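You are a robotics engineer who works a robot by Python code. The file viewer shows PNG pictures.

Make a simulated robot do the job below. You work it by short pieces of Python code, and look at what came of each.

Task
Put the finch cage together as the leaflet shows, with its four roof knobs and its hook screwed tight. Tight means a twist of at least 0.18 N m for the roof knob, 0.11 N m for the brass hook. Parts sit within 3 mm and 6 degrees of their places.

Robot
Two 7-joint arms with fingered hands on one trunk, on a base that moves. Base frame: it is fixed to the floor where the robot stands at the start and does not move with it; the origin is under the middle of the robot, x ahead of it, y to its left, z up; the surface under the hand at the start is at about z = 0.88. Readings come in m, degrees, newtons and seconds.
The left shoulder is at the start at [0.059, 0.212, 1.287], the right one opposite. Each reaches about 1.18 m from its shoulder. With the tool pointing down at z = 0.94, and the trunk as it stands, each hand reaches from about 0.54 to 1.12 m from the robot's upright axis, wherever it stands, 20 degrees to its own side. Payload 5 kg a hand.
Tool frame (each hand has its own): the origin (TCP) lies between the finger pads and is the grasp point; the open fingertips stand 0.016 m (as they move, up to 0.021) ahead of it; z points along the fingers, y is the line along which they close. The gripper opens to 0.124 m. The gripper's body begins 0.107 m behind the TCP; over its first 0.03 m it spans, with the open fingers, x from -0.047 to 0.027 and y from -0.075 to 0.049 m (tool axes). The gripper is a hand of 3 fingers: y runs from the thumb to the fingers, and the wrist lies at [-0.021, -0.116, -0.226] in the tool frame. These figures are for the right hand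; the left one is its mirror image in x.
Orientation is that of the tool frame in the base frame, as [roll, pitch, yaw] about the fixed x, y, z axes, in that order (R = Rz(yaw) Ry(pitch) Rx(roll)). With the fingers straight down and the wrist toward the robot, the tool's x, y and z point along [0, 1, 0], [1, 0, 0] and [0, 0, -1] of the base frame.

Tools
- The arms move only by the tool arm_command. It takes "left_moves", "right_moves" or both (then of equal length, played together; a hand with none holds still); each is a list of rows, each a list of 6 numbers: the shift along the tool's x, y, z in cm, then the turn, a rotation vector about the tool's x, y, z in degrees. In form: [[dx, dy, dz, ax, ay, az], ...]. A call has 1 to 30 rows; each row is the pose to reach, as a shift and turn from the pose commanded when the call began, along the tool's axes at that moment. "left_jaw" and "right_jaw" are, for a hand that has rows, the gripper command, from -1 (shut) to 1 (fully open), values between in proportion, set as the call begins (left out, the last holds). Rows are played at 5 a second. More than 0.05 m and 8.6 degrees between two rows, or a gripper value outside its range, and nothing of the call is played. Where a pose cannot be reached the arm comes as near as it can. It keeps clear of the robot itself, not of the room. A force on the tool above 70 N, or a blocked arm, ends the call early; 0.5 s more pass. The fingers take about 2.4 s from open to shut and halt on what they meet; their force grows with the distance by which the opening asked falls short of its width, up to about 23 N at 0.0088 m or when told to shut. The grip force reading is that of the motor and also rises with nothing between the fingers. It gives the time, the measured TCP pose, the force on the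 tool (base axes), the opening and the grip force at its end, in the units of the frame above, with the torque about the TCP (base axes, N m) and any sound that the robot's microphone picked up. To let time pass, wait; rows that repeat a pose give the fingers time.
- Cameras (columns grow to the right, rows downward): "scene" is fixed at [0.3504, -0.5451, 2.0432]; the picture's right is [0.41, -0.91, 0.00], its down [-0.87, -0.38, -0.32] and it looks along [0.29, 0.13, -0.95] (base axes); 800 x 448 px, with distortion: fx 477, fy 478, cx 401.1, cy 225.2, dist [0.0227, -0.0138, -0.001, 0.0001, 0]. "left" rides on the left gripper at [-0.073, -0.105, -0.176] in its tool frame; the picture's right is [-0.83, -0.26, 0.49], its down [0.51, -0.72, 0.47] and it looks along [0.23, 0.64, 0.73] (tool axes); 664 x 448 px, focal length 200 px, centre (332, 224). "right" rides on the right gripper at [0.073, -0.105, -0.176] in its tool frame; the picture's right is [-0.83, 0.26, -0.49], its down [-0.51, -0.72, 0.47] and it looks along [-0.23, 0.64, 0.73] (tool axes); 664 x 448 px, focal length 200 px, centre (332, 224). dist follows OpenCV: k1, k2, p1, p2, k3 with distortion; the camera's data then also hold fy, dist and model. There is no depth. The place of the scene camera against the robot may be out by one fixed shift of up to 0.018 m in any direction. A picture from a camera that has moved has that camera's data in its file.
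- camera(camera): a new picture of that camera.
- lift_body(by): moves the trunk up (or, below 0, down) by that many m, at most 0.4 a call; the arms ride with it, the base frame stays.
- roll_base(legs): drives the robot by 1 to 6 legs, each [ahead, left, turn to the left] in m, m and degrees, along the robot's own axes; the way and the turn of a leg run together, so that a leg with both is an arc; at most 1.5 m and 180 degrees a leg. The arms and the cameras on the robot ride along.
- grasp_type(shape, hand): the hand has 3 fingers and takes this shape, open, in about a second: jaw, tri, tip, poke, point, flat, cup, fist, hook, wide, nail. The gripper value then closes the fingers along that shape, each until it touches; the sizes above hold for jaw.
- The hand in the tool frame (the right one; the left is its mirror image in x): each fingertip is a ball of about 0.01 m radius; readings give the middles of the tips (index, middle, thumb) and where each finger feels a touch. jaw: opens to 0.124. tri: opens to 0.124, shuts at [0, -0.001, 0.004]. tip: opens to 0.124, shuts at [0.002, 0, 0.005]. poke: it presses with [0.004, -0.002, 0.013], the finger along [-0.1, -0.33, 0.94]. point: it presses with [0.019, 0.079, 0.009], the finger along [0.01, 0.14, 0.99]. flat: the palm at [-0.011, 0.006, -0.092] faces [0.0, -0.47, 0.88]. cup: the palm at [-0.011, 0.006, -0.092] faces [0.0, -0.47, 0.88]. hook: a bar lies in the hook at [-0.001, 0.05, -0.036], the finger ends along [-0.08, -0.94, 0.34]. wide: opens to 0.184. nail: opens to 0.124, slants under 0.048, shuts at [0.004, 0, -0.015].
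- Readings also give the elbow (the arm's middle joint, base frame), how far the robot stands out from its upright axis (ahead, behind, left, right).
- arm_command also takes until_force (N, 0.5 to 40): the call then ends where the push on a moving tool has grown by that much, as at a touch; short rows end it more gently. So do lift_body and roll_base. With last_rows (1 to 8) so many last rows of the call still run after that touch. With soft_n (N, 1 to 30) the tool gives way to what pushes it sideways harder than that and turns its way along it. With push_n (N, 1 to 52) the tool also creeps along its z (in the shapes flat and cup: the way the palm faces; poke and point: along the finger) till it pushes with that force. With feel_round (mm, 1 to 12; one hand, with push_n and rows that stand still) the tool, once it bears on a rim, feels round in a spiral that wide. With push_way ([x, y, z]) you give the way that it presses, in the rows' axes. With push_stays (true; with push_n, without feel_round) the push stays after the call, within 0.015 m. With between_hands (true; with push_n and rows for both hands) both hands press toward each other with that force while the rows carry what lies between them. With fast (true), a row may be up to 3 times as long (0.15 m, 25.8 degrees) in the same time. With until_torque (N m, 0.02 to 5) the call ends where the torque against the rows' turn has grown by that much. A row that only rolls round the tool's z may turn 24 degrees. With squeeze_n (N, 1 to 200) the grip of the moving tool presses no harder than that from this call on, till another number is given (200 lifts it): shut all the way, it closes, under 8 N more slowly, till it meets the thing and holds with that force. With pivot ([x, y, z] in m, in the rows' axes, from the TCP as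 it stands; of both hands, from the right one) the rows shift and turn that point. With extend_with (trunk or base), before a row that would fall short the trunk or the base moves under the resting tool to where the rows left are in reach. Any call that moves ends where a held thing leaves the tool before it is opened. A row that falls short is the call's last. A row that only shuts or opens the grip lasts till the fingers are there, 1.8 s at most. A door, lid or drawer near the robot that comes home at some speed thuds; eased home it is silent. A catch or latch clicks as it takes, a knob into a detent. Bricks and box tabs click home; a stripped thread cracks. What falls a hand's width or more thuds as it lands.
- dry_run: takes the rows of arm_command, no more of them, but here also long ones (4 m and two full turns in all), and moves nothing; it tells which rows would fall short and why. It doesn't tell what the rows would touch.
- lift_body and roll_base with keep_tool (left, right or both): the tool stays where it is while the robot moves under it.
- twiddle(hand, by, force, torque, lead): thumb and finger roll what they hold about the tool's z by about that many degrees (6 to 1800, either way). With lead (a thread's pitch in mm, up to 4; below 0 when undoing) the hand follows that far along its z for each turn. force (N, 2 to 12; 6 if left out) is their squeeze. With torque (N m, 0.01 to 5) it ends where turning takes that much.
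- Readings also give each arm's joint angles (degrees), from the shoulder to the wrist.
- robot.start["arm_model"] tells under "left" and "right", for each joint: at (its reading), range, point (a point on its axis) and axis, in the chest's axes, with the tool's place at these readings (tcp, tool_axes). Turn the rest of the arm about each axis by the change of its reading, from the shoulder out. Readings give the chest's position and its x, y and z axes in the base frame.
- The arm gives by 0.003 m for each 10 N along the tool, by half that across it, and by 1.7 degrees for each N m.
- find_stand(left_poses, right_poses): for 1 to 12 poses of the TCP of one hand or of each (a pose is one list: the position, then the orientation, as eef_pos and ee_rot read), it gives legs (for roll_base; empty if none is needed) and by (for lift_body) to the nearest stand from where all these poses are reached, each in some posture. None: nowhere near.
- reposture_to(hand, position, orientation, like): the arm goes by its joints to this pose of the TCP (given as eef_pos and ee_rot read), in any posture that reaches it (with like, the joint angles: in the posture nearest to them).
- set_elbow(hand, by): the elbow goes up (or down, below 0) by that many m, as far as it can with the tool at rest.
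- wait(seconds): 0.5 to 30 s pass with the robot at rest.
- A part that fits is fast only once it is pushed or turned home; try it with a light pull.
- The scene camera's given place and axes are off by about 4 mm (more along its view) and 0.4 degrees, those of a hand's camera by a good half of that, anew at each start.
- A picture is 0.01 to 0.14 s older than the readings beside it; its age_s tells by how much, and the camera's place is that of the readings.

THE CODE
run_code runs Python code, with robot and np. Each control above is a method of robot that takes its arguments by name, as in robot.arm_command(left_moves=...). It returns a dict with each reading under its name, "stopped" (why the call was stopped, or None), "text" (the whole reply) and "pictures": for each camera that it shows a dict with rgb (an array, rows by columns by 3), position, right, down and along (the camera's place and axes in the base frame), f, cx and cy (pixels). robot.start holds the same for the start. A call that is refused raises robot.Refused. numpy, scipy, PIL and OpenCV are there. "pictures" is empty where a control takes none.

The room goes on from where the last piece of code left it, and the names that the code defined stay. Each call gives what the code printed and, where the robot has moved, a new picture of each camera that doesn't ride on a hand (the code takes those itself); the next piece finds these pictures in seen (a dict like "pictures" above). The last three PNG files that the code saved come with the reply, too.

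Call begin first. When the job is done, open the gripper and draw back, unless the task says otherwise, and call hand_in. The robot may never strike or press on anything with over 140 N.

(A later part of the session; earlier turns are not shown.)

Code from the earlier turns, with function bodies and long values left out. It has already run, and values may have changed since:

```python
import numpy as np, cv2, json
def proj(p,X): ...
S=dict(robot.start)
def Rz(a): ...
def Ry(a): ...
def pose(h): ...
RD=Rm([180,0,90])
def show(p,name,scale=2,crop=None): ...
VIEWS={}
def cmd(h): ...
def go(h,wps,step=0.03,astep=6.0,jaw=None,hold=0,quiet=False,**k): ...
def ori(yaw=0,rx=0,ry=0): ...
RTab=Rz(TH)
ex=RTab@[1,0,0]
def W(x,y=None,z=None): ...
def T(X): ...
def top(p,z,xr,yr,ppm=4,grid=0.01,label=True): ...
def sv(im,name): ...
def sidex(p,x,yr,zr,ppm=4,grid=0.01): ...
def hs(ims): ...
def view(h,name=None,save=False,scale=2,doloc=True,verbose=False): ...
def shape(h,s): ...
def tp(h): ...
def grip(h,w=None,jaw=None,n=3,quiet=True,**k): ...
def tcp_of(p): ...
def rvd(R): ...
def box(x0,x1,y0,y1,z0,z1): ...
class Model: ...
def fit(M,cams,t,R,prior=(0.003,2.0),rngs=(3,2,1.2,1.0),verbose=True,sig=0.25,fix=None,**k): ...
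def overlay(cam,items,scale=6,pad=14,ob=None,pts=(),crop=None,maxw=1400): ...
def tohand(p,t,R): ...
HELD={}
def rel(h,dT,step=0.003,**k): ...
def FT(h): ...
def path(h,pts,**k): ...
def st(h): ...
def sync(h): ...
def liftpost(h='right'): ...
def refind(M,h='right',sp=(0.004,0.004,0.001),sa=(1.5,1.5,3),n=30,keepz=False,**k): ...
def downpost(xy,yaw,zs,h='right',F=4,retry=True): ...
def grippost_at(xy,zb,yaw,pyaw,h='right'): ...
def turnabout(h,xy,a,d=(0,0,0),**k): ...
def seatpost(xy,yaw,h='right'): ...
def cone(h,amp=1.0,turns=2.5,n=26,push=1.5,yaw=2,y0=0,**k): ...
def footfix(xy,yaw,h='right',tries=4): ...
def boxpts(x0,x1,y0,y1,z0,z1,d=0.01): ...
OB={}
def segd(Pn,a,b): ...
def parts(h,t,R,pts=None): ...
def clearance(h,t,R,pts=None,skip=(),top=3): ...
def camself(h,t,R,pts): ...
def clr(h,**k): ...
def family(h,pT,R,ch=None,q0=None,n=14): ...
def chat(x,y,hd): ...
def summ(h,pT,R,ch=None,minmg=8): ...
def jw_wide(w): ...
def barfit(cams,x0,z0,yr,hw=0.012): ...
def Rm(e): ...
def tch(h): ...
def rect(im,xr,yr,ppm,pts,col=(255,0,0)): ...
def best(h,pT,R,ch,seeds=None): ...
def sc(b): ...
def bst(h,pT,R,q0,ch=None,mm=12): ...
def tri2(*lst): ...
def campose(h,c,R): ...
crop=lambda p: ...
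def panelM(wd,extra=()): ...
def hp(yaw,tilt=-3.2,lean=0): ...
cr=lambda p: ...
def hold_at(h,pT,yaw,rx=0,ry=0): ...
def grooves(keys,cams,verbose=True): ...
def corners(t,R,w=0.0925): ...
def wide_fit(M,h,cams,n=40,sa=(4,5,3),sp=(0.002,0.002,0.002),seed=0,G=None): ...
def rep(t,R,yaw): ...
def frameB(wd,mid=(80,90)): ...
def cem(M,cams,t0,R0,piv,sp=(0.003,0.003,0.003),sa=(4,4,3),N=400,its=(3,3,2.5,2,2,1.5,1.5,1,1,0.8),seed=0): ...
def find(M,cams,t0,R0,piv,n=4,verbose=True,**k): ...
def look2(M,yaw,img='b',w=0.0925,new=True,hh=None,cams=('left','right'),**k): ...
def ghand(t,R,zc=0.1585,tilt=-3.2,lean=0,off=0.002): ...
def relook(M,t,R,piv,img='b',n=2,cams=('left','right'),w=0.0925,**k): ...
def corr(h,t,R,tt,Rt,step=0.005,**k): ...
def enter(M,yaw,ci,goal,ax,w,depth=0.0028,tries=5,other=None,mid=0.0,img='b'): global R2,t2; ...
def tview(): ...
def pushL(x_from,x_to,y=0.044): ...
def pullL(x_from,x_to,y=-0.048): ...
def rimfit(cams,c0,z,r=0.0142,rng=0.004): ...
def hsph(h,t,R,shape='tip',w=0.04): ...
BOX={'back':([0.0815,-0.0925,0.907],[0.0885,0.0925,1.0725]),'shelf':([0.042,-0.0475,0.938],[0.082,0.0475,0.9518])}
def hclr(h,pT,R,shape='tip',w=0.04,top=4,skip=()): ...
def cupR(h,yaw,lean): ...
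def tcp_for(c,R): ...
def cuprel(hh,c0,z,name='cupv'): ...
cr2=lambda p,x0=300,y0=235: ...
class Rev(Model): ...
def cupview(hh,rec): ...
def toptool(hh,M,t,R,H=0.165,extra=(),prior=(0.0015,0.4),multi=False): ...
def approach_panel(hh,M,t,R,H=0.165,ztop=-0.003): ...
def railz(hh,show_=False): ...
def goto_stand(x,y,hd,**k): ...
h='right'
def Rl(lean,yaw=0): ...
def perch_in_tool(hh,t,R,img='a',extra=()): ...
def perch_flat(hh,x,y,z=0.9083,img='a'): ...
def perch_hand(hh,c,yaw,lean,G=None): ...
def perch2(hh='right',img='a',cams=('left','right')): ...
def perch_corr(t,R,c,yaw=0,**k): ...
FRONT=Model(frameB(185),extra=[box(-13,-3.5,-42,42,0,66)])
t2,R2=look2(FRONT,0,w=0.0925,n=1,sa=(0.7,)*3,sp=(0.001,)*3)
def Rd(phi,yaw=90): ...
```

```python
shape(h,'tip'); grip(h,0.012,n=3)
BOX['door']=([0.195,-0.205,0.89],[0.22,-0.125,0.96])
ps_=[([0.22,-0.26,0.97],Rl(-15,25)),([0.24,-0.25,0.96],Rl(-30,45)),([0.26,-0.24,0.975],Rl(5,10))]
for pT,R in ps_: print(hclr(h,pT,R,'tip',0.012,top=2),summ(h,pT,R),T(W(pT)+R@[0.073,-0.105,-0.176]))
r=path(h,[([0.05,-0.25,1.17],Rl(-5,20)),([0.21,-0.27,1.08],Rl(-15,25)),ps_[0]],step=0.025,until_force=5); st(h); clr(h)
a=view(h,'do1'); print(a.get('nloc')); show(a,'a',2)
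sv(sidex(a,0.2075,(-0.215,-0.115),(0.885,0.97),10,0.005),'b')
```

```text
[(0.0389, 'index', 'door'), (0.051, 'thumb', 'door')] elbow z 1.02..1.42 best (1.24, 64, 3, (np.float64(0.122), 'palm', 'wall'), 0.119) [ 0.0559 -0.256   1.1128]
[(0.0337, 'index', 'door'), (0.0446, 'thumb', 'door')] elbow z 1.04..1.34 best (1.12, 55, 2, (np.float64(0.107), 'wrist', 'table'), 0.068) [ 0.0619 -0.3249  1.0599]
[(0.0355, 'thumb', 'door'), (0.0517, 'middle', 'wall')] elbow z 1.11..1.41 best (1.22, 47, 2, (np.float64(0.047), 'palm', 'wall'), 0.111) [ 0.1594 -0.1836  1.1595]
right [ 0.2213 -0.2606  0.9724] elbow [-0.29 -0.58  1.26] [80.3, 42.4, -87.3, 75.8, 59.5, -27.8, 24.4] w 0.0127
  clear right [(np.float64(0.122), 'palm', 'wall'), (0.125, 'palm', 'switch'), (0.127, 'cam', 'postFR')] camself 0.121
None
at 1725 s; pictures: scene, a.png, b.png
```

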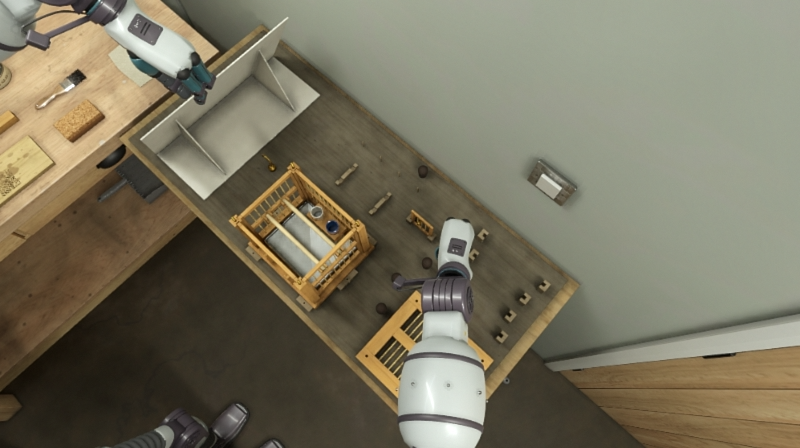

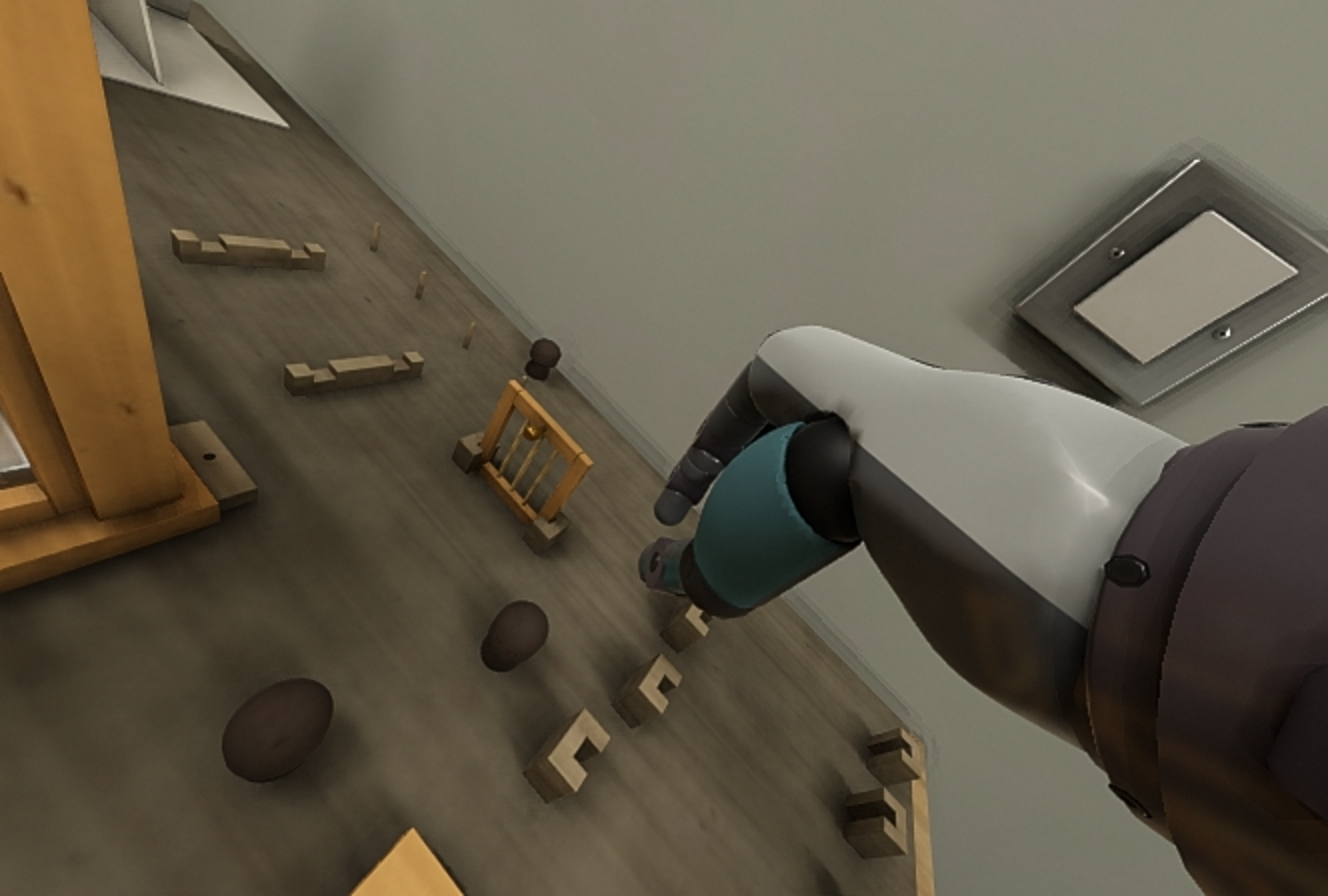

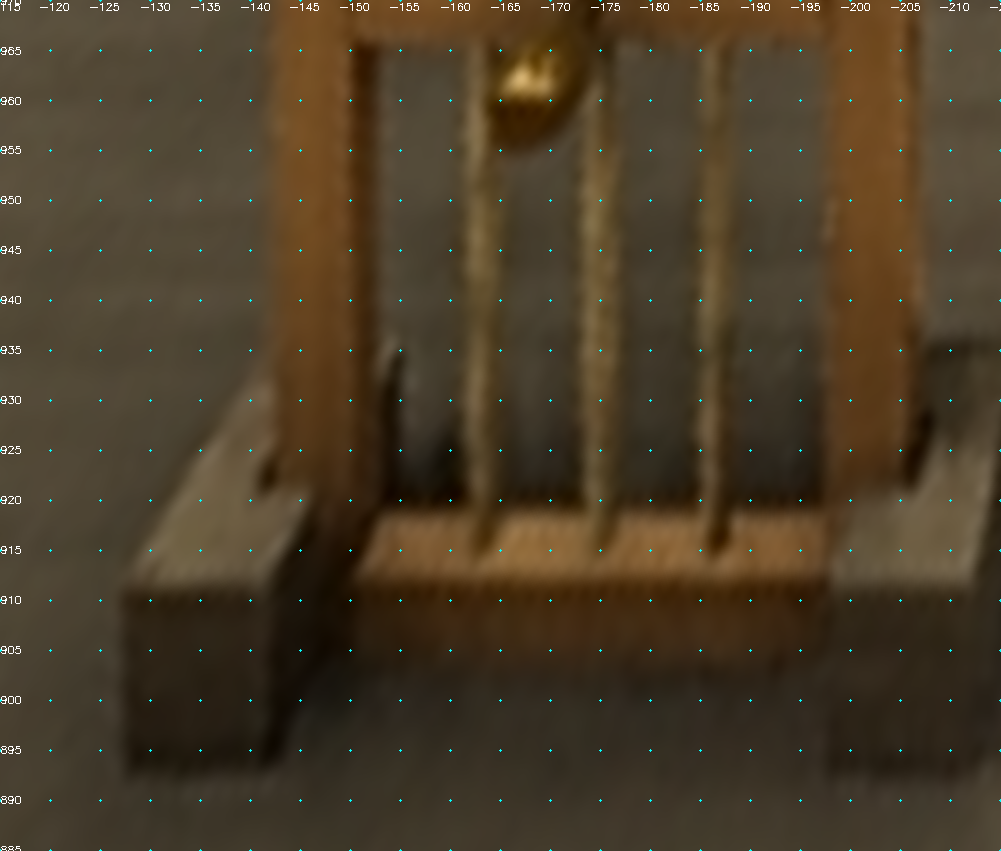

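```python
BOX['door']=([0.2,-0.215,0.89],[0.23,-0.125,0.968])
r=path(h,[ps_[1]],step=0.02,until_force=5); clr(h); b=view(h,'do2'); print(b.get('nloc'))
r=path(h,[([0.25,-0.26,0.985],Rl(12,8))],step=0.02,until_force=5); clr(h); c=view(h,'do3'); print(c.get('nloc'),T(c['position']))
sv(hs([sidex(p,0.215,(-0.215,-0.125),(0.885,0.97),7,0.005) for p in (a,b)]),'a')
sv(hs([top(p,0.9635,(0.19,0.23),(-0.215,-0.125),7,0.005) for p in (a,c)]),'b')
def crop_at(p,X,r=30,s=10):
    u,v=proj(p,W(X)[None])[0]; u=int(u);v=int(v); return cv2.resize(p['rgb'][max(0,v-r):v+r,max(0,u-r):u+r],None,fx=s,fy=s,interpolation=cv2.INTER_CUBIC),(u-r,v-r)
ims=[crop_at(p,[0.21,-0.17,0.955],22,10) for p in (a,b,c)]; print([i[1] for i in ims]); sv(hs([i[0] for i in ims]),'c')
```

```text
clear right [(np.float64(0.109), 'wrist', 'table'), (np.float64(0.117), 'palm', 'table'), (np.float64(0.12), 'cam', 'table')] camself 0.081
None
  clear right [(np.float64(0.045), 'palm', 'wall'), (0.065, 'palm', 'switch'), (0.098, 'wrist', 'switch')] camself 0.117
None [ 0.1735 -0.1944  1.1784]
[(244, 198), (252, 199), (214, 230)]
at 1730 s; pictures: scene, a.png, b.png, c.png
```

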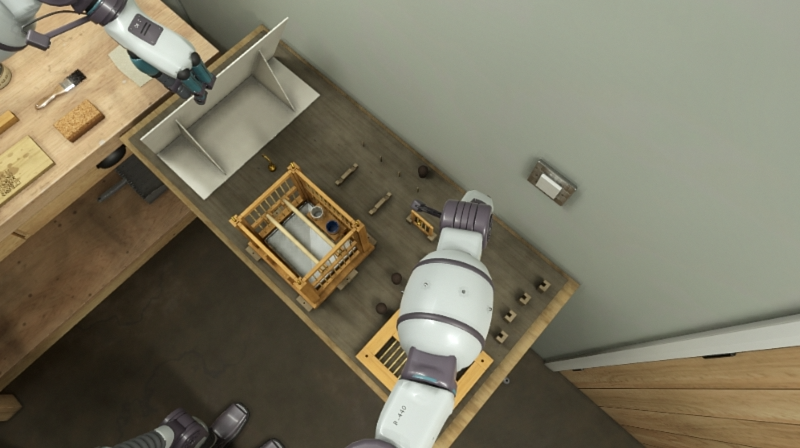

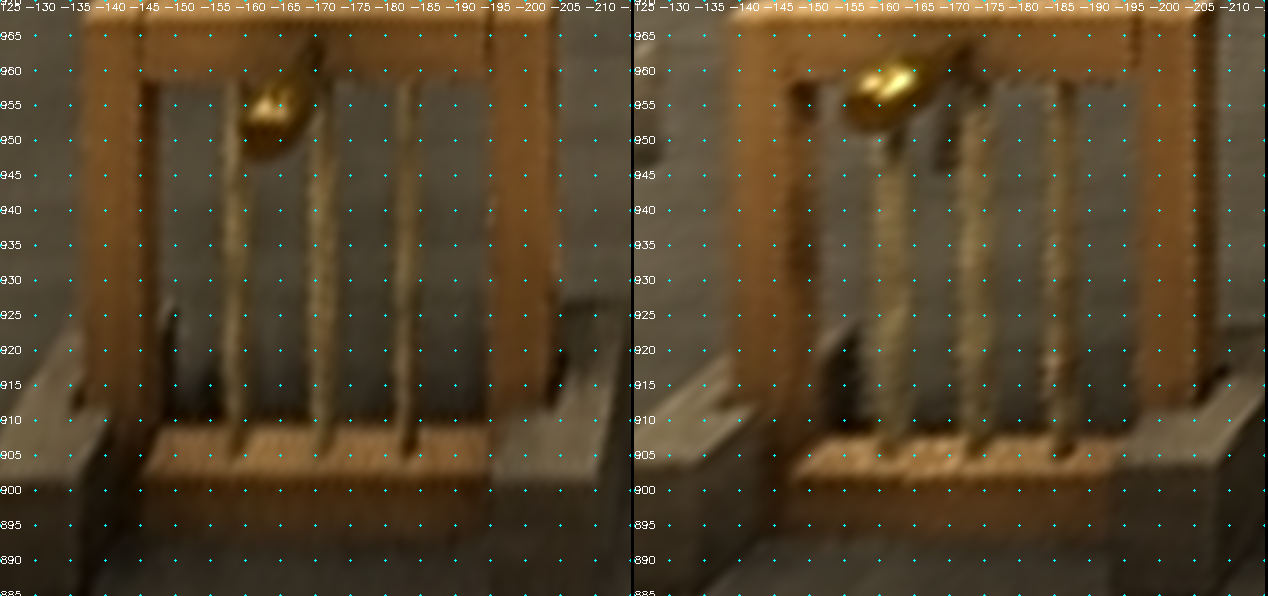

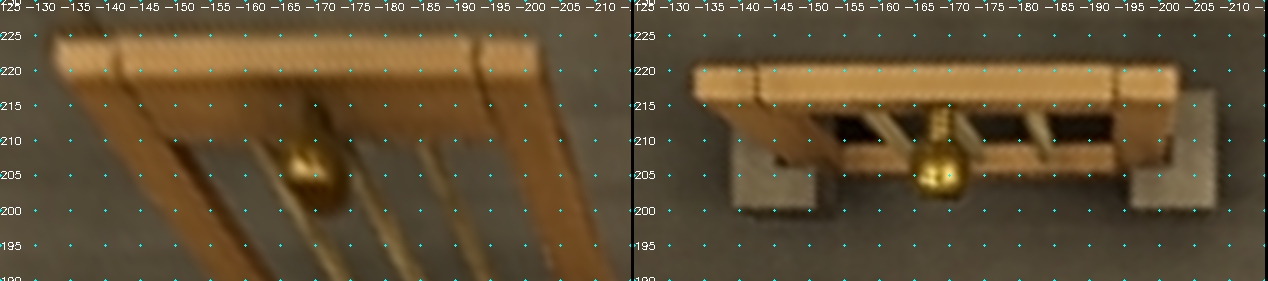

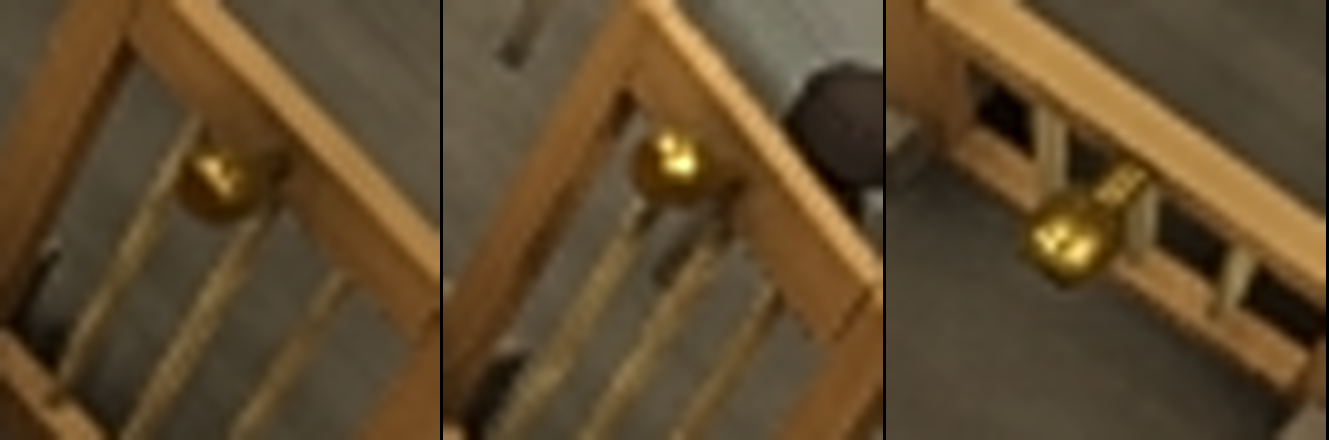

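```python
def doorB(wd=67,H=74): 
    w=wd/2; return [box(-2.5,2.5,-w,-w+8,0,H),box(-2.5,2.5,w-8,w,0,H),box(-2.5,2.5,-w+8,w-8,H-8,H),box(-2.5,2.5,-w+8,w-8,0,8)]
for wd,H in ((66,73),(66,74),(67,74),(68,74),(67,75)):
    M=Model(doorB(wd,H),ds=0.002,keep=lambda p,d:(p[:,2]>0.02)|(abs(p[:,1])<0.022),extra=[box(-16,-2.5,-4,4,H-8,H)])
    o=[]
    for p in (a,b,c):
        t,R=fit(M,[p],W(0.2175,-0.17,0.8933),RTab,prior=(0.004,0.3),rngs=(4,3,2,1.2,1),verbose=False); o.append(T(t)*1000)
    print(wd,H,np.round(o,1).tolist())
r=path(h,[([0.2,-0.3,1.08],Rl(-10,25))],step=0.025); clr(h)
for stand in [(-0.5,-0.25,20),(-0.55,-0.15,20),(-0.52,-0.15,10),(-0.55,-0.05,10),(-0.6,-0.15,20)]:
    ch=chat(*stand); print('STAND',stand)
    print('  pick',summ('right',[0.203,-0.17,0.966],Rd(35),ch))
    print('  hi  ',summ('right',[-0.106,0,1.05],Rd(35),ch))
```

```text
66 73 [[216.5, -170.5, 895.7], [216.3, -172.9, 895.5], [216.8, -168.2, 896.4]]
66 74 [[217.4, -170.0, 894.6], [218.1, -171.2, 893.7], [216.9, -168.2, 895.6]]
67 74 [[218.9, -169.2, 892.5], [218.7, -170.6, 893.1], [217.5, -167.8, 892.1]]
68 74 [[220.3, -168.5, 890.7], [219.2, -169.9, 892.5], [218.1, -167.4, 888.6]]
67 75 [[219.8, -168.9, 891.5], [220.5, -168.7, 891.2], [217.6, -167.7, 891.3]]
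  clear right [(0.117, 'palm', 'switch'), (np.float64(0.133), 'palm', 'wall'), (0.203, 'wrist', 'switch')] camself 0.118
STAND (-0.5, -0.25, 20)
  pick elbow z 1.06..1.43 best (1.06, 32, 4, (0.029, 'palm', 'postFR'), 0.046)
  hi   none; best (1.08, 7, 4, (0.068, 'palm', 'frontc'), 0.08)
STAND (-0.55, -0.15, 20)
  pick elbow z 1.04..1.41 best (1.04, 36, 4, (0.029, 'palm', 'postFR'), 0.027)
  hi   none; best (1.04, 1, 4, (np.float64(0.031), 'elbow', 'table'), 0.058)
STAND (-0.52, -0.15, 10)
  pick elbow z 1.05..1.43 best (1.05, 37, 4, (0.029, 'palm', 'postFR'), 0.031)
  hi   none; best (1.07, 2, 4, (np.float64(0.065), 'elbow', 'table'), 0.068)
STAND (-0.55, -0.05, 10)
  pick elbow z 1.02..1.42 best (1.08, 41, 4, (0.029, 'palm', 'postFR'), 0.029)
  hi   [(np.float64(-0.02),)]
STAND (-0.6, -0.15, 20)
  pick elbow z 1.03..1.43 best (1.08, 44, 4, (0.029, 'palm', 'postFR'), 0.036)
  hi   none; best (1.05, 6, 4, (np.float64(0.044), 'elbow', 'table'), 0.056)
at 1732 s; pictures: scene
```

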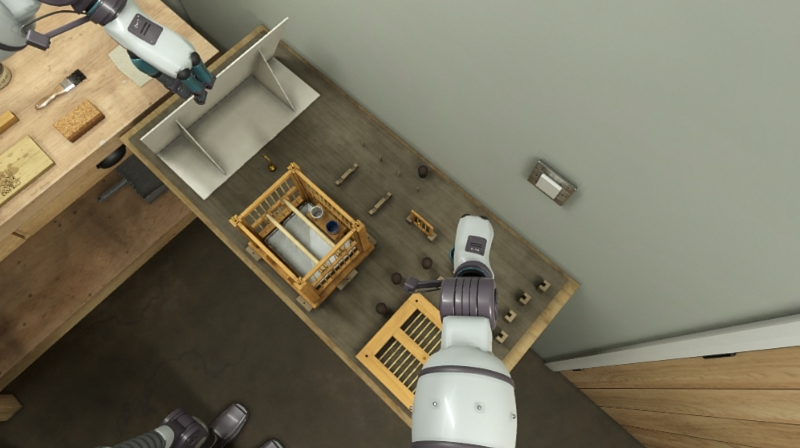

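```python
DOOR=Model(doorB(66.5,74),ds=0.002,extra=[box(-16,-2.5,-4,4,66,74)])
DOORf=Model(doorB(66.5,74),ds=0.002,keep=lambda p,d:(p[:,2]>0.02)|(abs(p[:,1])<0.022),extra=[box(-16,-2.5,-4,4,66,74)])
KN=np.array([-0.012,0,0.070])
def fam(h,pT,R,ch=None): 
    f=family(h,pT,R,ch); return [(o[0],o[1],o[4],float(o[3][0])) for o in f[::3]] if len(f[0])>1 else f
for stand in [(-0.68,-0.08,2),(-0.72,-0.2,15),(-0.7,-0.25,15),(-0.6,-0.2,15)]:
    ch=chat(*stand); print('STAND',stand)
    print('  pick',fam('right',[0.203,-0.17,0.966],Rd(35),ch))
    print('  hi  ',fam('right',[-0.106,0,1.05],Rd(35),ch))
    print('  lo  ',fam('right',[-0.106,0,0.988],Rd(35),ch))
```

```text
STAND (-0.68, -0.08, 2)
  pick [(1.03, 26, -0.004, 0.025), (1.05, 10, 0.002, 0.029), (1.11, 49, 0.027, 0.029), (1.24, 58, 0.066, 0.029), (1.35, 29, 0.093, 0.029), (1.4, 0, 0.102, 0.029), (1.4, 0, 0.102, 0.029), (1.4, 0, 0.102, 0.029)]
  hi   [(0.93, 20, -0.033, -0.077), (0.95, 0, -0.041, -0.053), (1.1, 19, 0.05, 0.068), (1.29, 19, 0.097, 0.068), (1.47, 19, 0.128, 0.068), (1.6, 1, 0.144, 0.068)]
  lo   [(0.91, 21, -0.026, -0.092), (0.94, 0, -0.03, -0.063), (0.94, 0, -0.03, -0.063), (0.96, 22, 0.011, -0.044), (1.13, 22, 0.069, 0.043), (1.31, 22, 0.11, 0.043), (1.47, 12, 0.136, 0.043)]
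STAND (-0.72, -0.2, 15)
  pick [(1.03, 30, -0.001, 0.027), (1.05, 14, 0.001, 0.029), (1.11, 52, 0.034, 0.029), (1.2, 61, 0.061, 0.029), (1.33, 37, 0.092, 0.029), (1.4, 15, 0.106, 0.029), (1.41, 0, 0.108, 0.029), (1.41, 0, 0.108, 0.029)]
  hi   [(0.94, 19, -0.023, -0.064), (0.96, 0, -0.037, -0.041), (1.11, 26, 0.06, 0.068), (1.3, 26, 0.105, 0.068), (1.49, 18, 0.134, 0.068)]
  lo   [(0.92, 18, -0.017, -0.081), (0.95, 0, -0.026, -0.054), (0.95, 0, -0.026, -0.054), (0.97, 29, 0.021, -0.037), (1.13, 29, 0.078, 0.043), (1.32, 29, 0.117, 0.043), (1.49, 9, 0.142, 0.043)]
STAND (-0.7, -0.25, 15)
  pick [(1.02, 27, -0.001, 0.019), (1.04, 11, -0.001, 0.029), (1.11, 50, 0.037, 0.029), (1.25, 60, 0.077, 0.029), (1.38, 22, 0.105, 0.029), (1.42, 9, 0.112, 0.029), (1.42, 0, 0.113, 0.029), (1.42, 0, 0.113, 0.029)]
  hi   [(0.94, 14, -0.02, -0.06), (0.96, 0, -0.033, -0.042), (1.1, 28, 0.062, 0.068), (1.31, 28, 0.109, 0.068), (1.51, 17, 0.138, 0.068)]
  lo   [(0.93, 13, -0.014, -0.077), (0.95, 0, -0.023, -0.054), (0.95, 0, -0.023, -0.054), (0.96, 31, 0.022, -0.043), (1.12, 31, 0.079, 0.043), (1.32, 31, 0.121, 0.043), (1.5, 9, 0.145, 0.043)]
STAND (-0.6, -0.2, 15)
  pick [(0.96, 25, -0.018, -0.044), (0.99, 6, -0.011, -0.011), (1.1, 48, 0.043, 0.029), (1.25, 48, 0.084, 0.029), (1.38, 23, 0.111, 0.029), (1.44, 8, 0.121, 0.029), (1.47, 0, 0.126, 0.029)]
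  hi   [(0.92, 12, -0.017, -0.09), (0.94, 0, -0.04, -0.064), (0.94, 0, -0.04, -0.064), (0.97, 12, 0.027, -0.032), (1.16, 12, 0.087, 0.068), (1.38, 12, 0.127, 0.068), (1.58, 8, 0.152, 0.068)]
  lo   [(0.9, 15, -0.012, -0.102), (0.94, 0, -0.028, -0.069), (0.94, 0, -0.028, -0.069), (0.95, 15, 0.029, -0.055), (1.12, 15, 0.086, 0.043), (1.32, 15, 0.127, 0.043), (1.52, 6, 0.153, 0.043)]
at 1732 s; pictures: none, as the robot has not moved
```

```python
Rg=Rd(35); tD,RDo=W(0.218,-0.1695,0.8933),RTab
kn=T(tD+RDo@KN); pT=T(W(kn)-Rg@[0.001,0,0.004]); pre=T(W(pT)-Rg[:,2]*0.035); print(kn,pT,pre,hclr(h,pre,Rg,'tip',0.026,top=3))
grip(h,0.026,n=3)
r=path(h,[([0.2,-0.25,1.05],Rd(25,60)),([0.2,-0.19,1.02],Rg)],step=0.02); st(h); clr(h)
r=path(h,[(pre,Rg)],step=0.01,until_force=3,hold=3); st(h); clr(h); tch(h)
def door_look(hh,t,R,M=DOORf,img='a',prior=(0.003,0.3)):
    p=view(hh); t,R=fit(M,[p],t,R,prior=prior,rngs=(4,3,2,1.2,1),verbose=False); G=tohand(p,t,R); HELD[hh]=G
    print('  door',T(t),np.round(rvd(RTab.T@R),1),'knob in tool',np.round((G[0]+G[1]@KN)*1000,1),len(fit.ob[0][0]),p.get('nloc'))
    if img: sv(overlay(p,[(M,t,R)],pad=25,ob=fit.ob[0],maxw=900),img)
    door_look.p=p; return t,R
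t,R=door_look(h,tD,RDo)
```

```text
[ 0.206  -0.1695  0.9633] [ 0.2045 -0.1695  0.9672] [ 0.1844 -0.1695  0.9958] [(0.0137, 'index', 'FR'), (0.0172, 'index', 'door'), (0.0174, 'thumb', 'door')]
right [ 0.2016 -0.1891  1.0234] elbow [-0.27 -0.55  1.3 ] [87.8, 39.2, -92.7, 76.2, 103.1, -32.5, -73.9] w 0.0266
  clear right [(0.049, 'palm', 'postFR'), (0.067, 'palm', 'backc'), (0.067, 'palm', 'sideR')] camself 0.069
right [ 0.1842 -0.1698  0.9985] elbow [-0.26 -0.55  1.3 ] [87.9, 38.8, -95.5, 78.7, 99.7, -29.1, -69.3] w 0.0266
  clear right [(0.018, 'palm', 'postFR'), (0.037, 'palm', 'backc'), (0.037, 'palm', 'sideR')] camself 0.075
  w 0.0266 F 0.0 tips [[0.0015, 0.023, 0.0051], [-0.0128, -0.0041, -0.057], [0.0003, -0.0238, 0.0039]] touch None force [0.17, 0.25, -0.37] [0.01, 0.0, 0.0]
  door [ 0.216  -0.1705  0.8964] [ 0.3 -0.9  0.2] knob in tool [ 4.4 -1.8 38.1] 269 3
at 1740 s; pictures: scene, a.png
```

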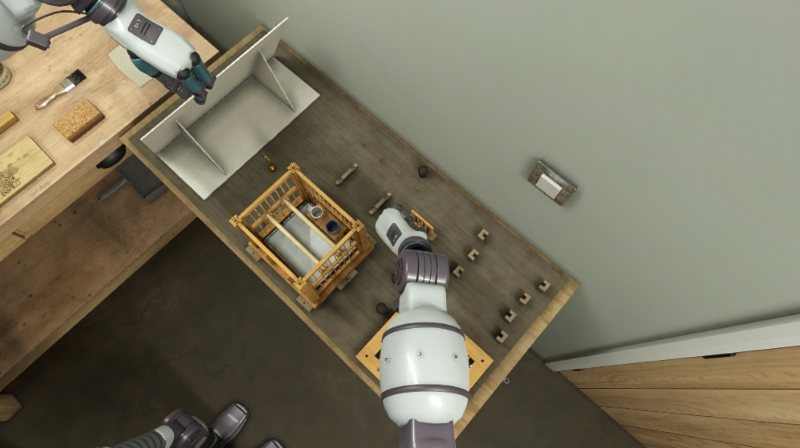

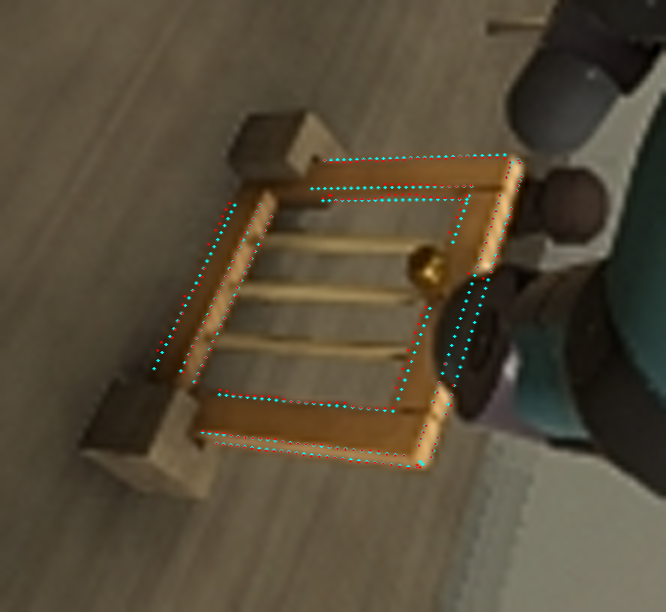

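```python
def knob_tool(hh,zk=0.9633):
    t,R=door_look(hh,tD,RDo); p=door_look.p; K=t+R@KN; d=K-p['position']; K=p['position']+d*(zk-p['position'][2])/d[2]
    th,Rh=tcp_of(p); a=Rh.T@(K-th); tr,Rr=pose(hh); b=Rr.T@(W(kn)-tr)
    print('  knob',T(K),'cam',np.round(a*1000,1),'read',np.round(b*1000,1)); return a,b
tc,Rc=cmd(h); r=go(h,[(tc+Rc@[0.0018,0.0005,0.027],Rc)],step=0.004,hold=3,quiet=True,until_force=2.5)
a_,b_=knob_tool(h); tch(h)
```

```text
door [ 0.2166 -0.1704  0.8956] [ 0.3 -0.5 -0.1] knob in tool [ 2.3 -2.4 12.3] 240 3
  knob [ 0.2072 -0.1688  0.9633] cam [ 0.9 -0.4 15.9] read [ 1.8 -1.  14. ]
  w 0.0266 F 0.0 tips [[0.0015, 0.023, 0.0051], [-0.0128, -0.0041, -0.057], [0.0003, -0.0238, 0.0039]] touch None force [0.06, -0.18, -0.1] [-0.03, 0.02, -0.01]
at 1742 s; pictures: scene, a.png
```

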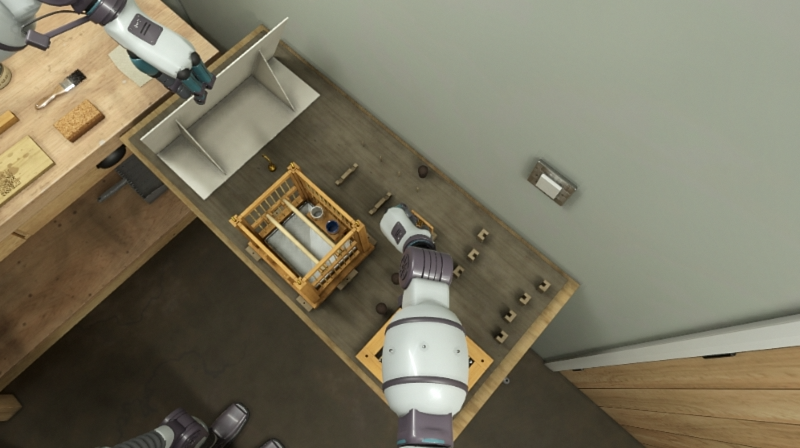

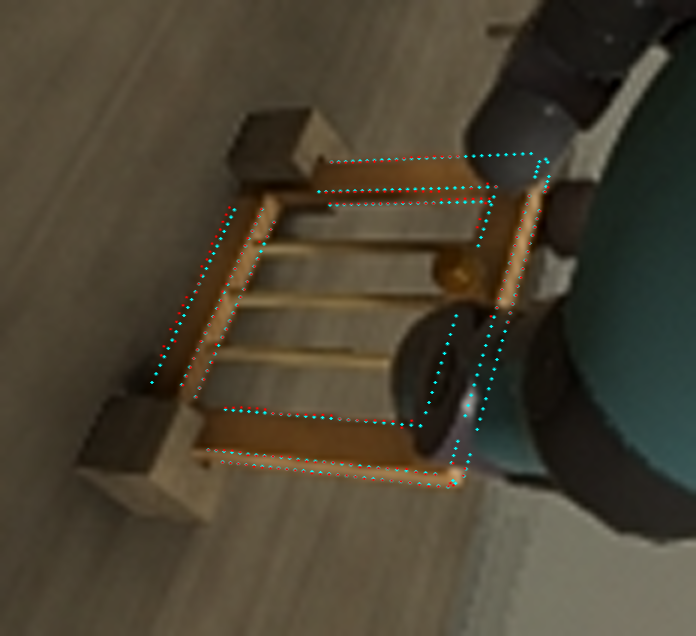

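```python
tc,Rc=cmd(h); r=go(h,[(tc+Rc@[0.0005,-0.0003,0.0098],Rc)],step=0.0012,hold=3,quiet=True,until_force=2)
if r['stopped']: sync(h)
a_,b_=knob_tool(h); tch(h)
grip(h,0.016,n=3); tch(h); a_,b_=knob_tool(h)
```

```text
door [ 0.2196 -0.1689  0.8931] [ 1.3 -0.   1.5] knob in tool [-0.5 -1.1  6.8] 226 4
  knob [ 0.2073 -0.171   0.9633] cam [-0.3 -1.3  6.4] read [ 0.9 -0.4  5.6]
  w 0.0265 F 0.0 tips [[0.0015, 0.023, 0.0051], [-0.0128, -0.0041, -0.057], [0.0003, -0.0238, 0.0039]] touch [None, None, [-0.008, -0.0262, 0.0155]] force [-0.46, 0.35, 0.01] [0.03, 0.04, -0.03]
  w 0.0133 F 2.2 tips [[0.0026, 0.012, 0.0036], [-0.0135, -0.005, -0.067], [0.0012, -0.0128, 0.0017]] touch [None, None, [-0.0019, -0.005, 0.0054]] force [-0.93, 0.2, 0.16] [0.02, 0.0, 0.01]
  door [ 0.2193 -0.169   0.8936] [0.6 0.  1.3] knob in tool [-0.7 -0.4  6.5] 206 3
  knob [ 0.2079 -0.1696  0.9633] cam [-1.  -0.1  7. ] read [ 0.8 -0.7  5.8]
at 1746 s; pictures: scene, a.png
```

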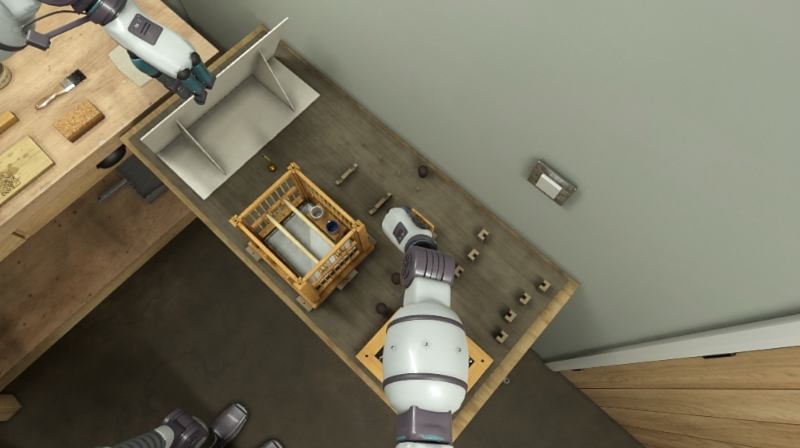

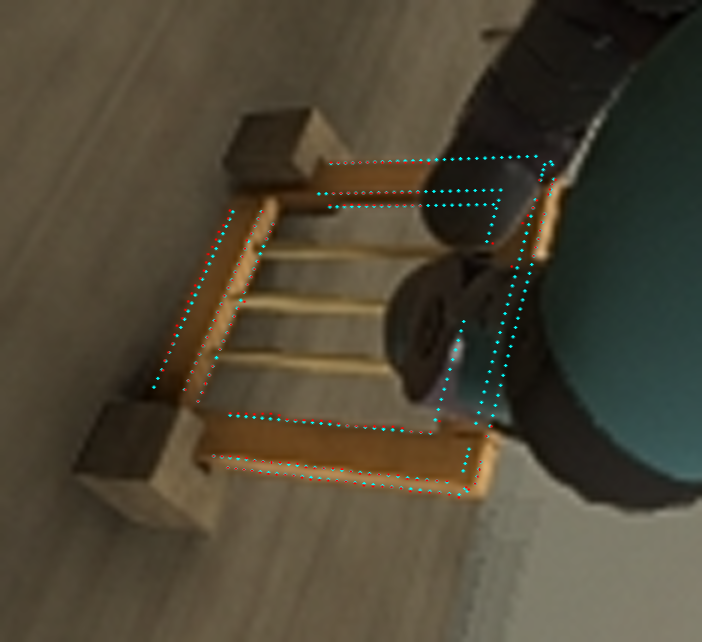

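```python
tch(h)
grip(h,0.022,n=4); tch(h)
tc,Rc=cmd(h); r=go(h,[(tc+Rc@[0.003,0,-0.02],Rc)],step=0.003,hold=2,quiet=True)
Rg=Rd(22); pT=T(W(kn)-Rg@[0.0,0,0.004]); pre=T(W(pT)-Rg[:,2]*0.022-ex*0.003)
r=path(h,[(pre,Rg)],step=0.005,astep=3,hold=3); clr(h)
grip(h,0.018,n=5); tch(h)
t,R=door_look(h,tD,RDo,prior=(0.003,1.0))
for z in (1.042,0.985): print(hclr(h,T(W(-0.105,0,z)-Rg@[0.001,0,0.004]),Rg,'tip',0.008))
```

```text
w 0.0133 F 2.2 tips [[0.0026, 0.012, 0.0036], [-0.0135, -0.005, -0.067], [0.0012, -0.0128, 0.0017]] touch [None, None, [-0.0019, -0.005, 0.0054]] force [-0.93, 0.2, 0.16] [0.02, 0.0, 0.01]
  w 0.0198 F 0.1 tips [[0.0016, 0.0191, 0.0065], [-0.0131, -0.0043, -0.0576], [0.0004, -0.0215, 0.0041]] touch None force [-0.28, -0.06, -0.01] [-0.01, 0.0, 0.0]
  clear right [(0.041, 'palm', 'postFR'), (0.057, 'palm', 'backc'), (0.06, 'palm', 'sideR')] camself 0.05
  w 0.0165 F 0.1 tips [[0.0017, 0.0189, 0.0063], [-0.0131, -0.0043, -0.0576], [0.0001, -0.0202, 0.0037]] touch None force [-0.04, 0.2, 0.18] [0.03, 0.0, -0.01]
  door [ 0.2161 -0.1702  0.896 ] [ 0.3 -0.6  0.3] knob in tool [ 0.8 -1.3 26.7] 239 3
[(0.0051, 'thumb', 'frontc'), (0.0069, 'index', 'frontc'), (0.012, 'middle', 'frontc'), (0.0452, 'middle', 'NL')]
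[(0.001, 'thumb', 'guides'), (0.0014, 'index', 'guides'), (0.0051, 'thumb', 'frontc'), (0.0052, 'middle', 'frontc')]
at 1752 s; pictures: scene, a.png
```

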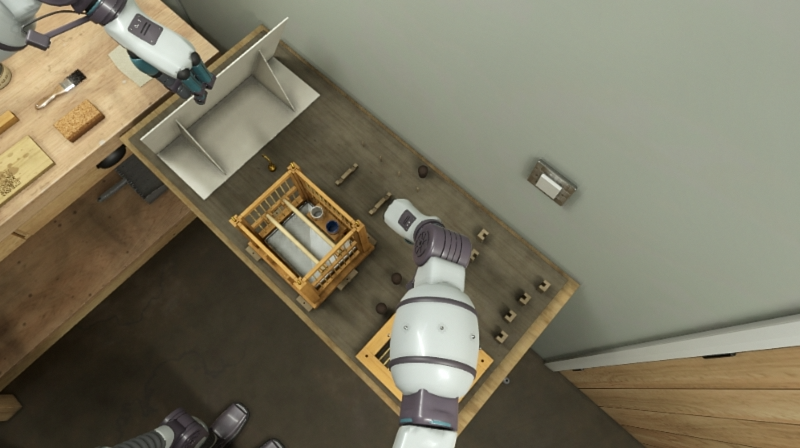

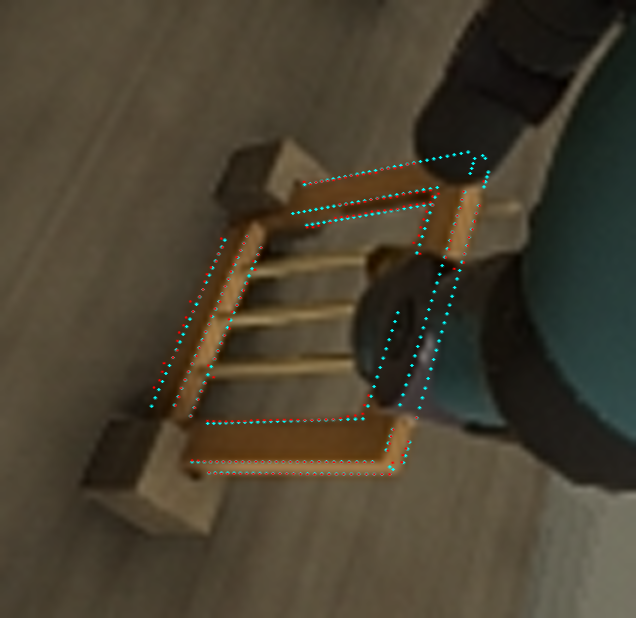

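```python
kn=np.array([0.206,-0.1697,0.9643]); B0=np.array([0.001,-0.0006,0.0045])
def ballT(hh): t,R=pose(hh); return T(t+R@B0)
def to_ball(hh,c,**k):
    e=np.array(c)-ballT(hh); return rel(hh,e,**k)
r=to_ball(h,kn+[-0.006,0,0.0],step=0.002,hold=3,quiet=True,until_force=2); print(ballT(h)); tch(h)
t,R=door_look(h,tD,RDo,prior=(0.003,1.0),img=None); th,Rh=tcp_of(door_look.p); print('cam ball',T(th+Rh@B0))
r=to_ball(h,kn+[-0.0008,0,0.0],step=0.001,hold=3,quiet=True,until_force=2); print(ballT(h)); tch(h)
t,R=door_look(h,tD,RDo,prior=(0.003,1.0)); th,Rh=tcp_of(door_look.p); print('cam ball',T(th+Rh@B0))
```

```text
[ 0.2003 -0.1688  0.9645]
  w 0.0165 F 0.0 tips [[0.0017, 0.0189, 0.0063], [-0.0131, -0.0043, -0.0576], [0.0001, -0.0202, 0.0037]] touch None force [-0.27, 0.2, 0.25] [-0.03, -0.01, 0.03]
  door [ 0.2161 -0.1702  0.8961] [ 0.4 -0.6  0.5] knob in tool [-2.3 -2.5  6. ] 210 3
cam ball [ 0.1997 -0.1689  0.9661]
[ 0.2061 -0.1706  0.9646]
  w 0.0165 F 0.1 tips [[0.0017, 0.0189, 0.0063], [-0.0131, -0.0043, -0.0576], [0.0001, -0.0202, 0.0037]] touch None force [-0.08, 0.09, 0.1] [-0.02, -0.01, 0.01]
  door [ 0.2169 -0.1696  0.8952] [0.1 1.1 0. ] knob in tool [-0.4 -0.8  5.2] 191 3
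cam ball [ 0.2046 -0.1696  0.9655]
at 1757 s; pictures: scene, a.png
```

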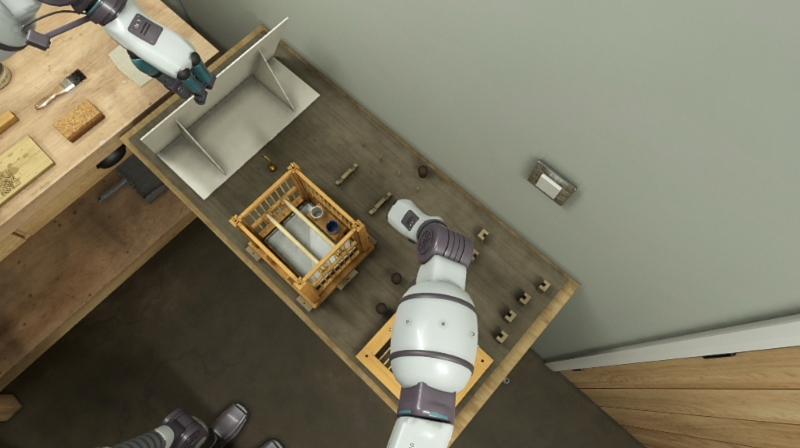

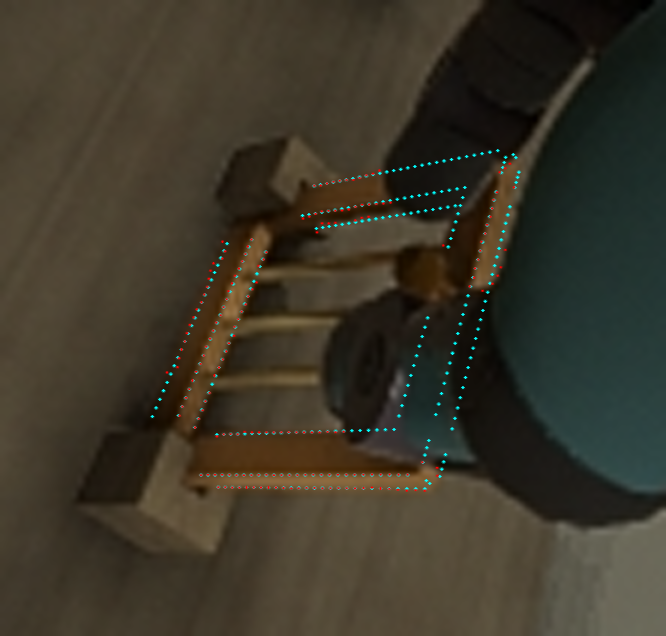

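```python
grip(h,jaw=-1,n=7,squeeze_n=5); tch(h)
t,R=door_look(h,tD,RDo,prior=(0.003,1.5))
```

```text
w 0.0001 F 4.7 tips [[0.0037, 0.0081, 0.0058], [-0.0123, -0.0031, -0.068], [0.0015, -0.0115, 0.0038]] touch [[-0.0007, 0.0029, 0.0066], None, [-0.0028, -0.0047, 0.0076]] force [-1.08, 0.06, 0.56] [0.01, 0.02, -0.01]
  door [ 0.2196 -0.1683  0.8919] [ 1.5 -0.   1.4] knob in tool [-0.9 -1.3  9.5] 194 3
at 1760 s; pictures: scene, a.png
```

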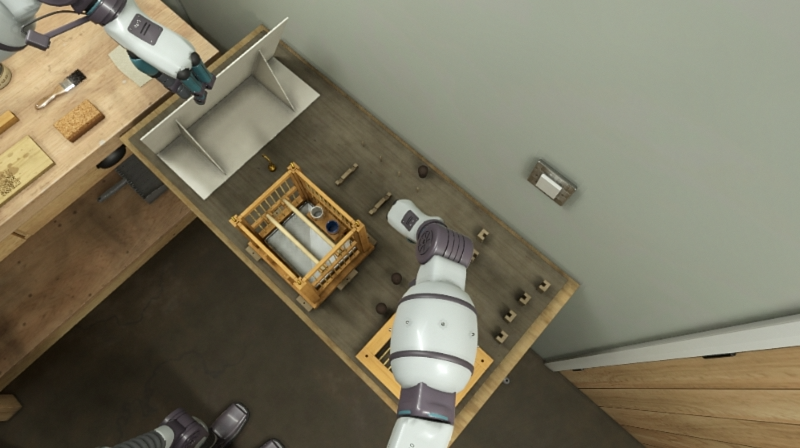

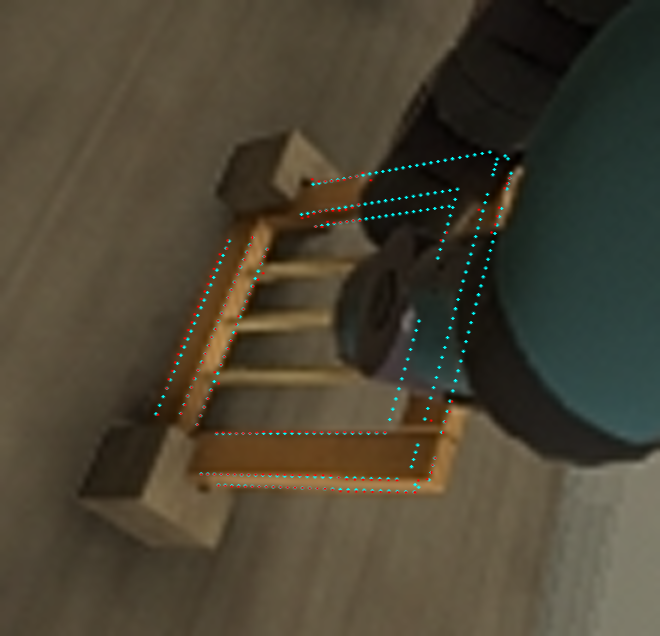

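```python
grip(h,0.022,n=5,squeeze_n=200); tch(h)
r=rel(h,(-0.012,0,0.004),step=0.003,hold=1,quiet=True)
Rg=Rd(33)
r=path(h,[(T(W(0.197,-0.1697,0.992)-Rg@B0),Rg)],step=0.006,astep=3,hold=2); clr(h)
print(hclr(h,tp(h),Rg,'tip',0.08,top=3))
grip(h,0.078,n=8); tch(h)
t,R=door_look(h,tD,RDo,prior=(0.003,1.0))
for z in (1.042,1.015): print(hclr(h,T(W(-0.0965,0,z)-Rg@[0.001,0,0.004]),Rg,'tip',0.067))
```

```text
w 0.0232 F 0.0 tips [[0.002, 0.0211, 0.0045], [-0.0125, -0.0038, -0.0571], [0.0001, -0.022, 0.0045]] touch None force [-1.0, 0.07, 0.07] [0.0, 0.0, -0.01]
  clear right [(0.026, 'palm', 'postFR'), (0.044, 'palm', 'backc'), (0.046, 'palm', 'sideR')] camself 0.07
[(0.0176, 'index', 'door'), (0.0183, 'thumb', 'door'), (0.0247, 'index', 'FR')]
  w 0.077 F 0.0 tips [[0.0001, 0.0492, 0.0045], [-0.0125, -0.0038, -0.0571], [0.0004, -0.0497, 0.0043]] touch None force [-0.03, 0.06, 0.01] [-0.01, 0.0, 0.0]
  door [ 0.216  -0.1703  0.8956] [ 0.1 -0.4  0.2] knob in tool [12.4 -2.5 33.1] 291 3
[(-0.0033, 'thumb', 'frontc'), (-0.0017, 'index', 'frontc'), (0.0114, 'middle', 'frontc'), (0.024, 'thumb', 'NR')]
[(-0.0033, 'thumb', 'frontc'), (-0.0017, 'index', 'frontc'), (0.0057, 'middle', 'frontc'), (0.024, 'thumb', 'NR')]
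at 1768 s; pictures: scene, a.png
```

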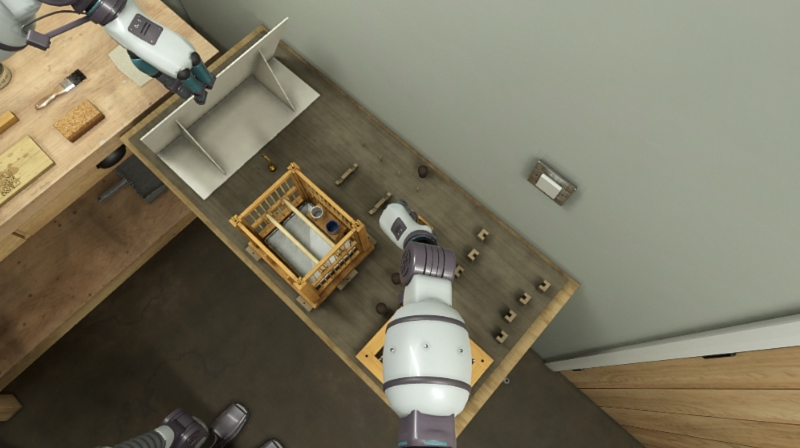

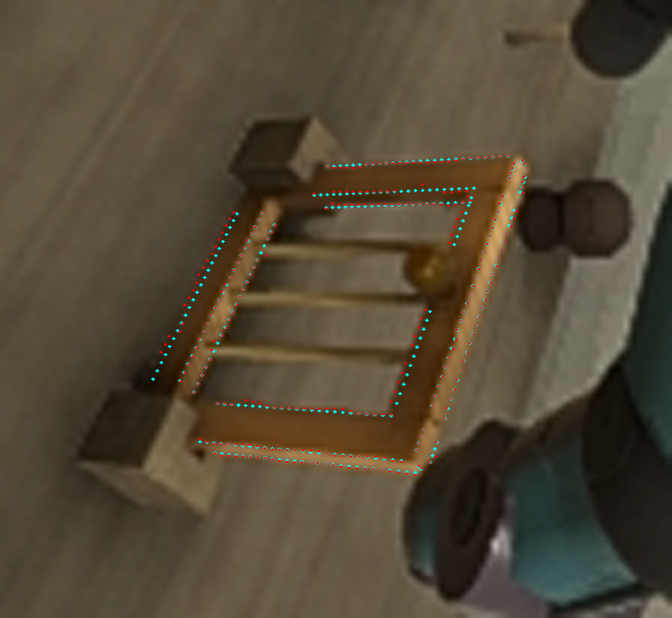

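```python
RL_=ori(-50); pc=campose('left',[-0.105,0.03,1.24],RL_); print(pc,hclr('left',pc,RL_,'tip',0.01,top=3),summ('left',pc,RL_))
RL2=RTab@Ry(-15)@Rz(-75)@RD; pc2=campose('left',[-0.2,0.17,1.12],RL2); print(pc2,hclr('left',pc2,RL2,'tip',0.01,top=3),summ('left',pc2,RL2))
sv(hs([top(VIEWS[k],0.8927+0.066,(0.12,0.15),(-0.44,-0.34),7,0.005) for k in ('fr2','fr3')]),'a')
```

```text
[ 0.0184 -0.0035  1.064 ] [(0.0299, 'middle', 'back'), (0.0368, 'index', 'back'), (0.0475, 'index', 'perchB')] elbow z 1.02..1.51 best (1.22, 43, 4, (0.062, 'fore', 'leaflet'), 0.089)
[-0.0601  0.0875  0.9753] [(-0.0128, 'index', 'frontc'), (-0.0121, 'palmA', 'frontc'), (-0.0105, 'thumb', 'sideL')] none; best (1.01, 33, 4, (-0.03, 'palm', 'postNL'), 0.007)
at 1768 s; pictures: a.png
```

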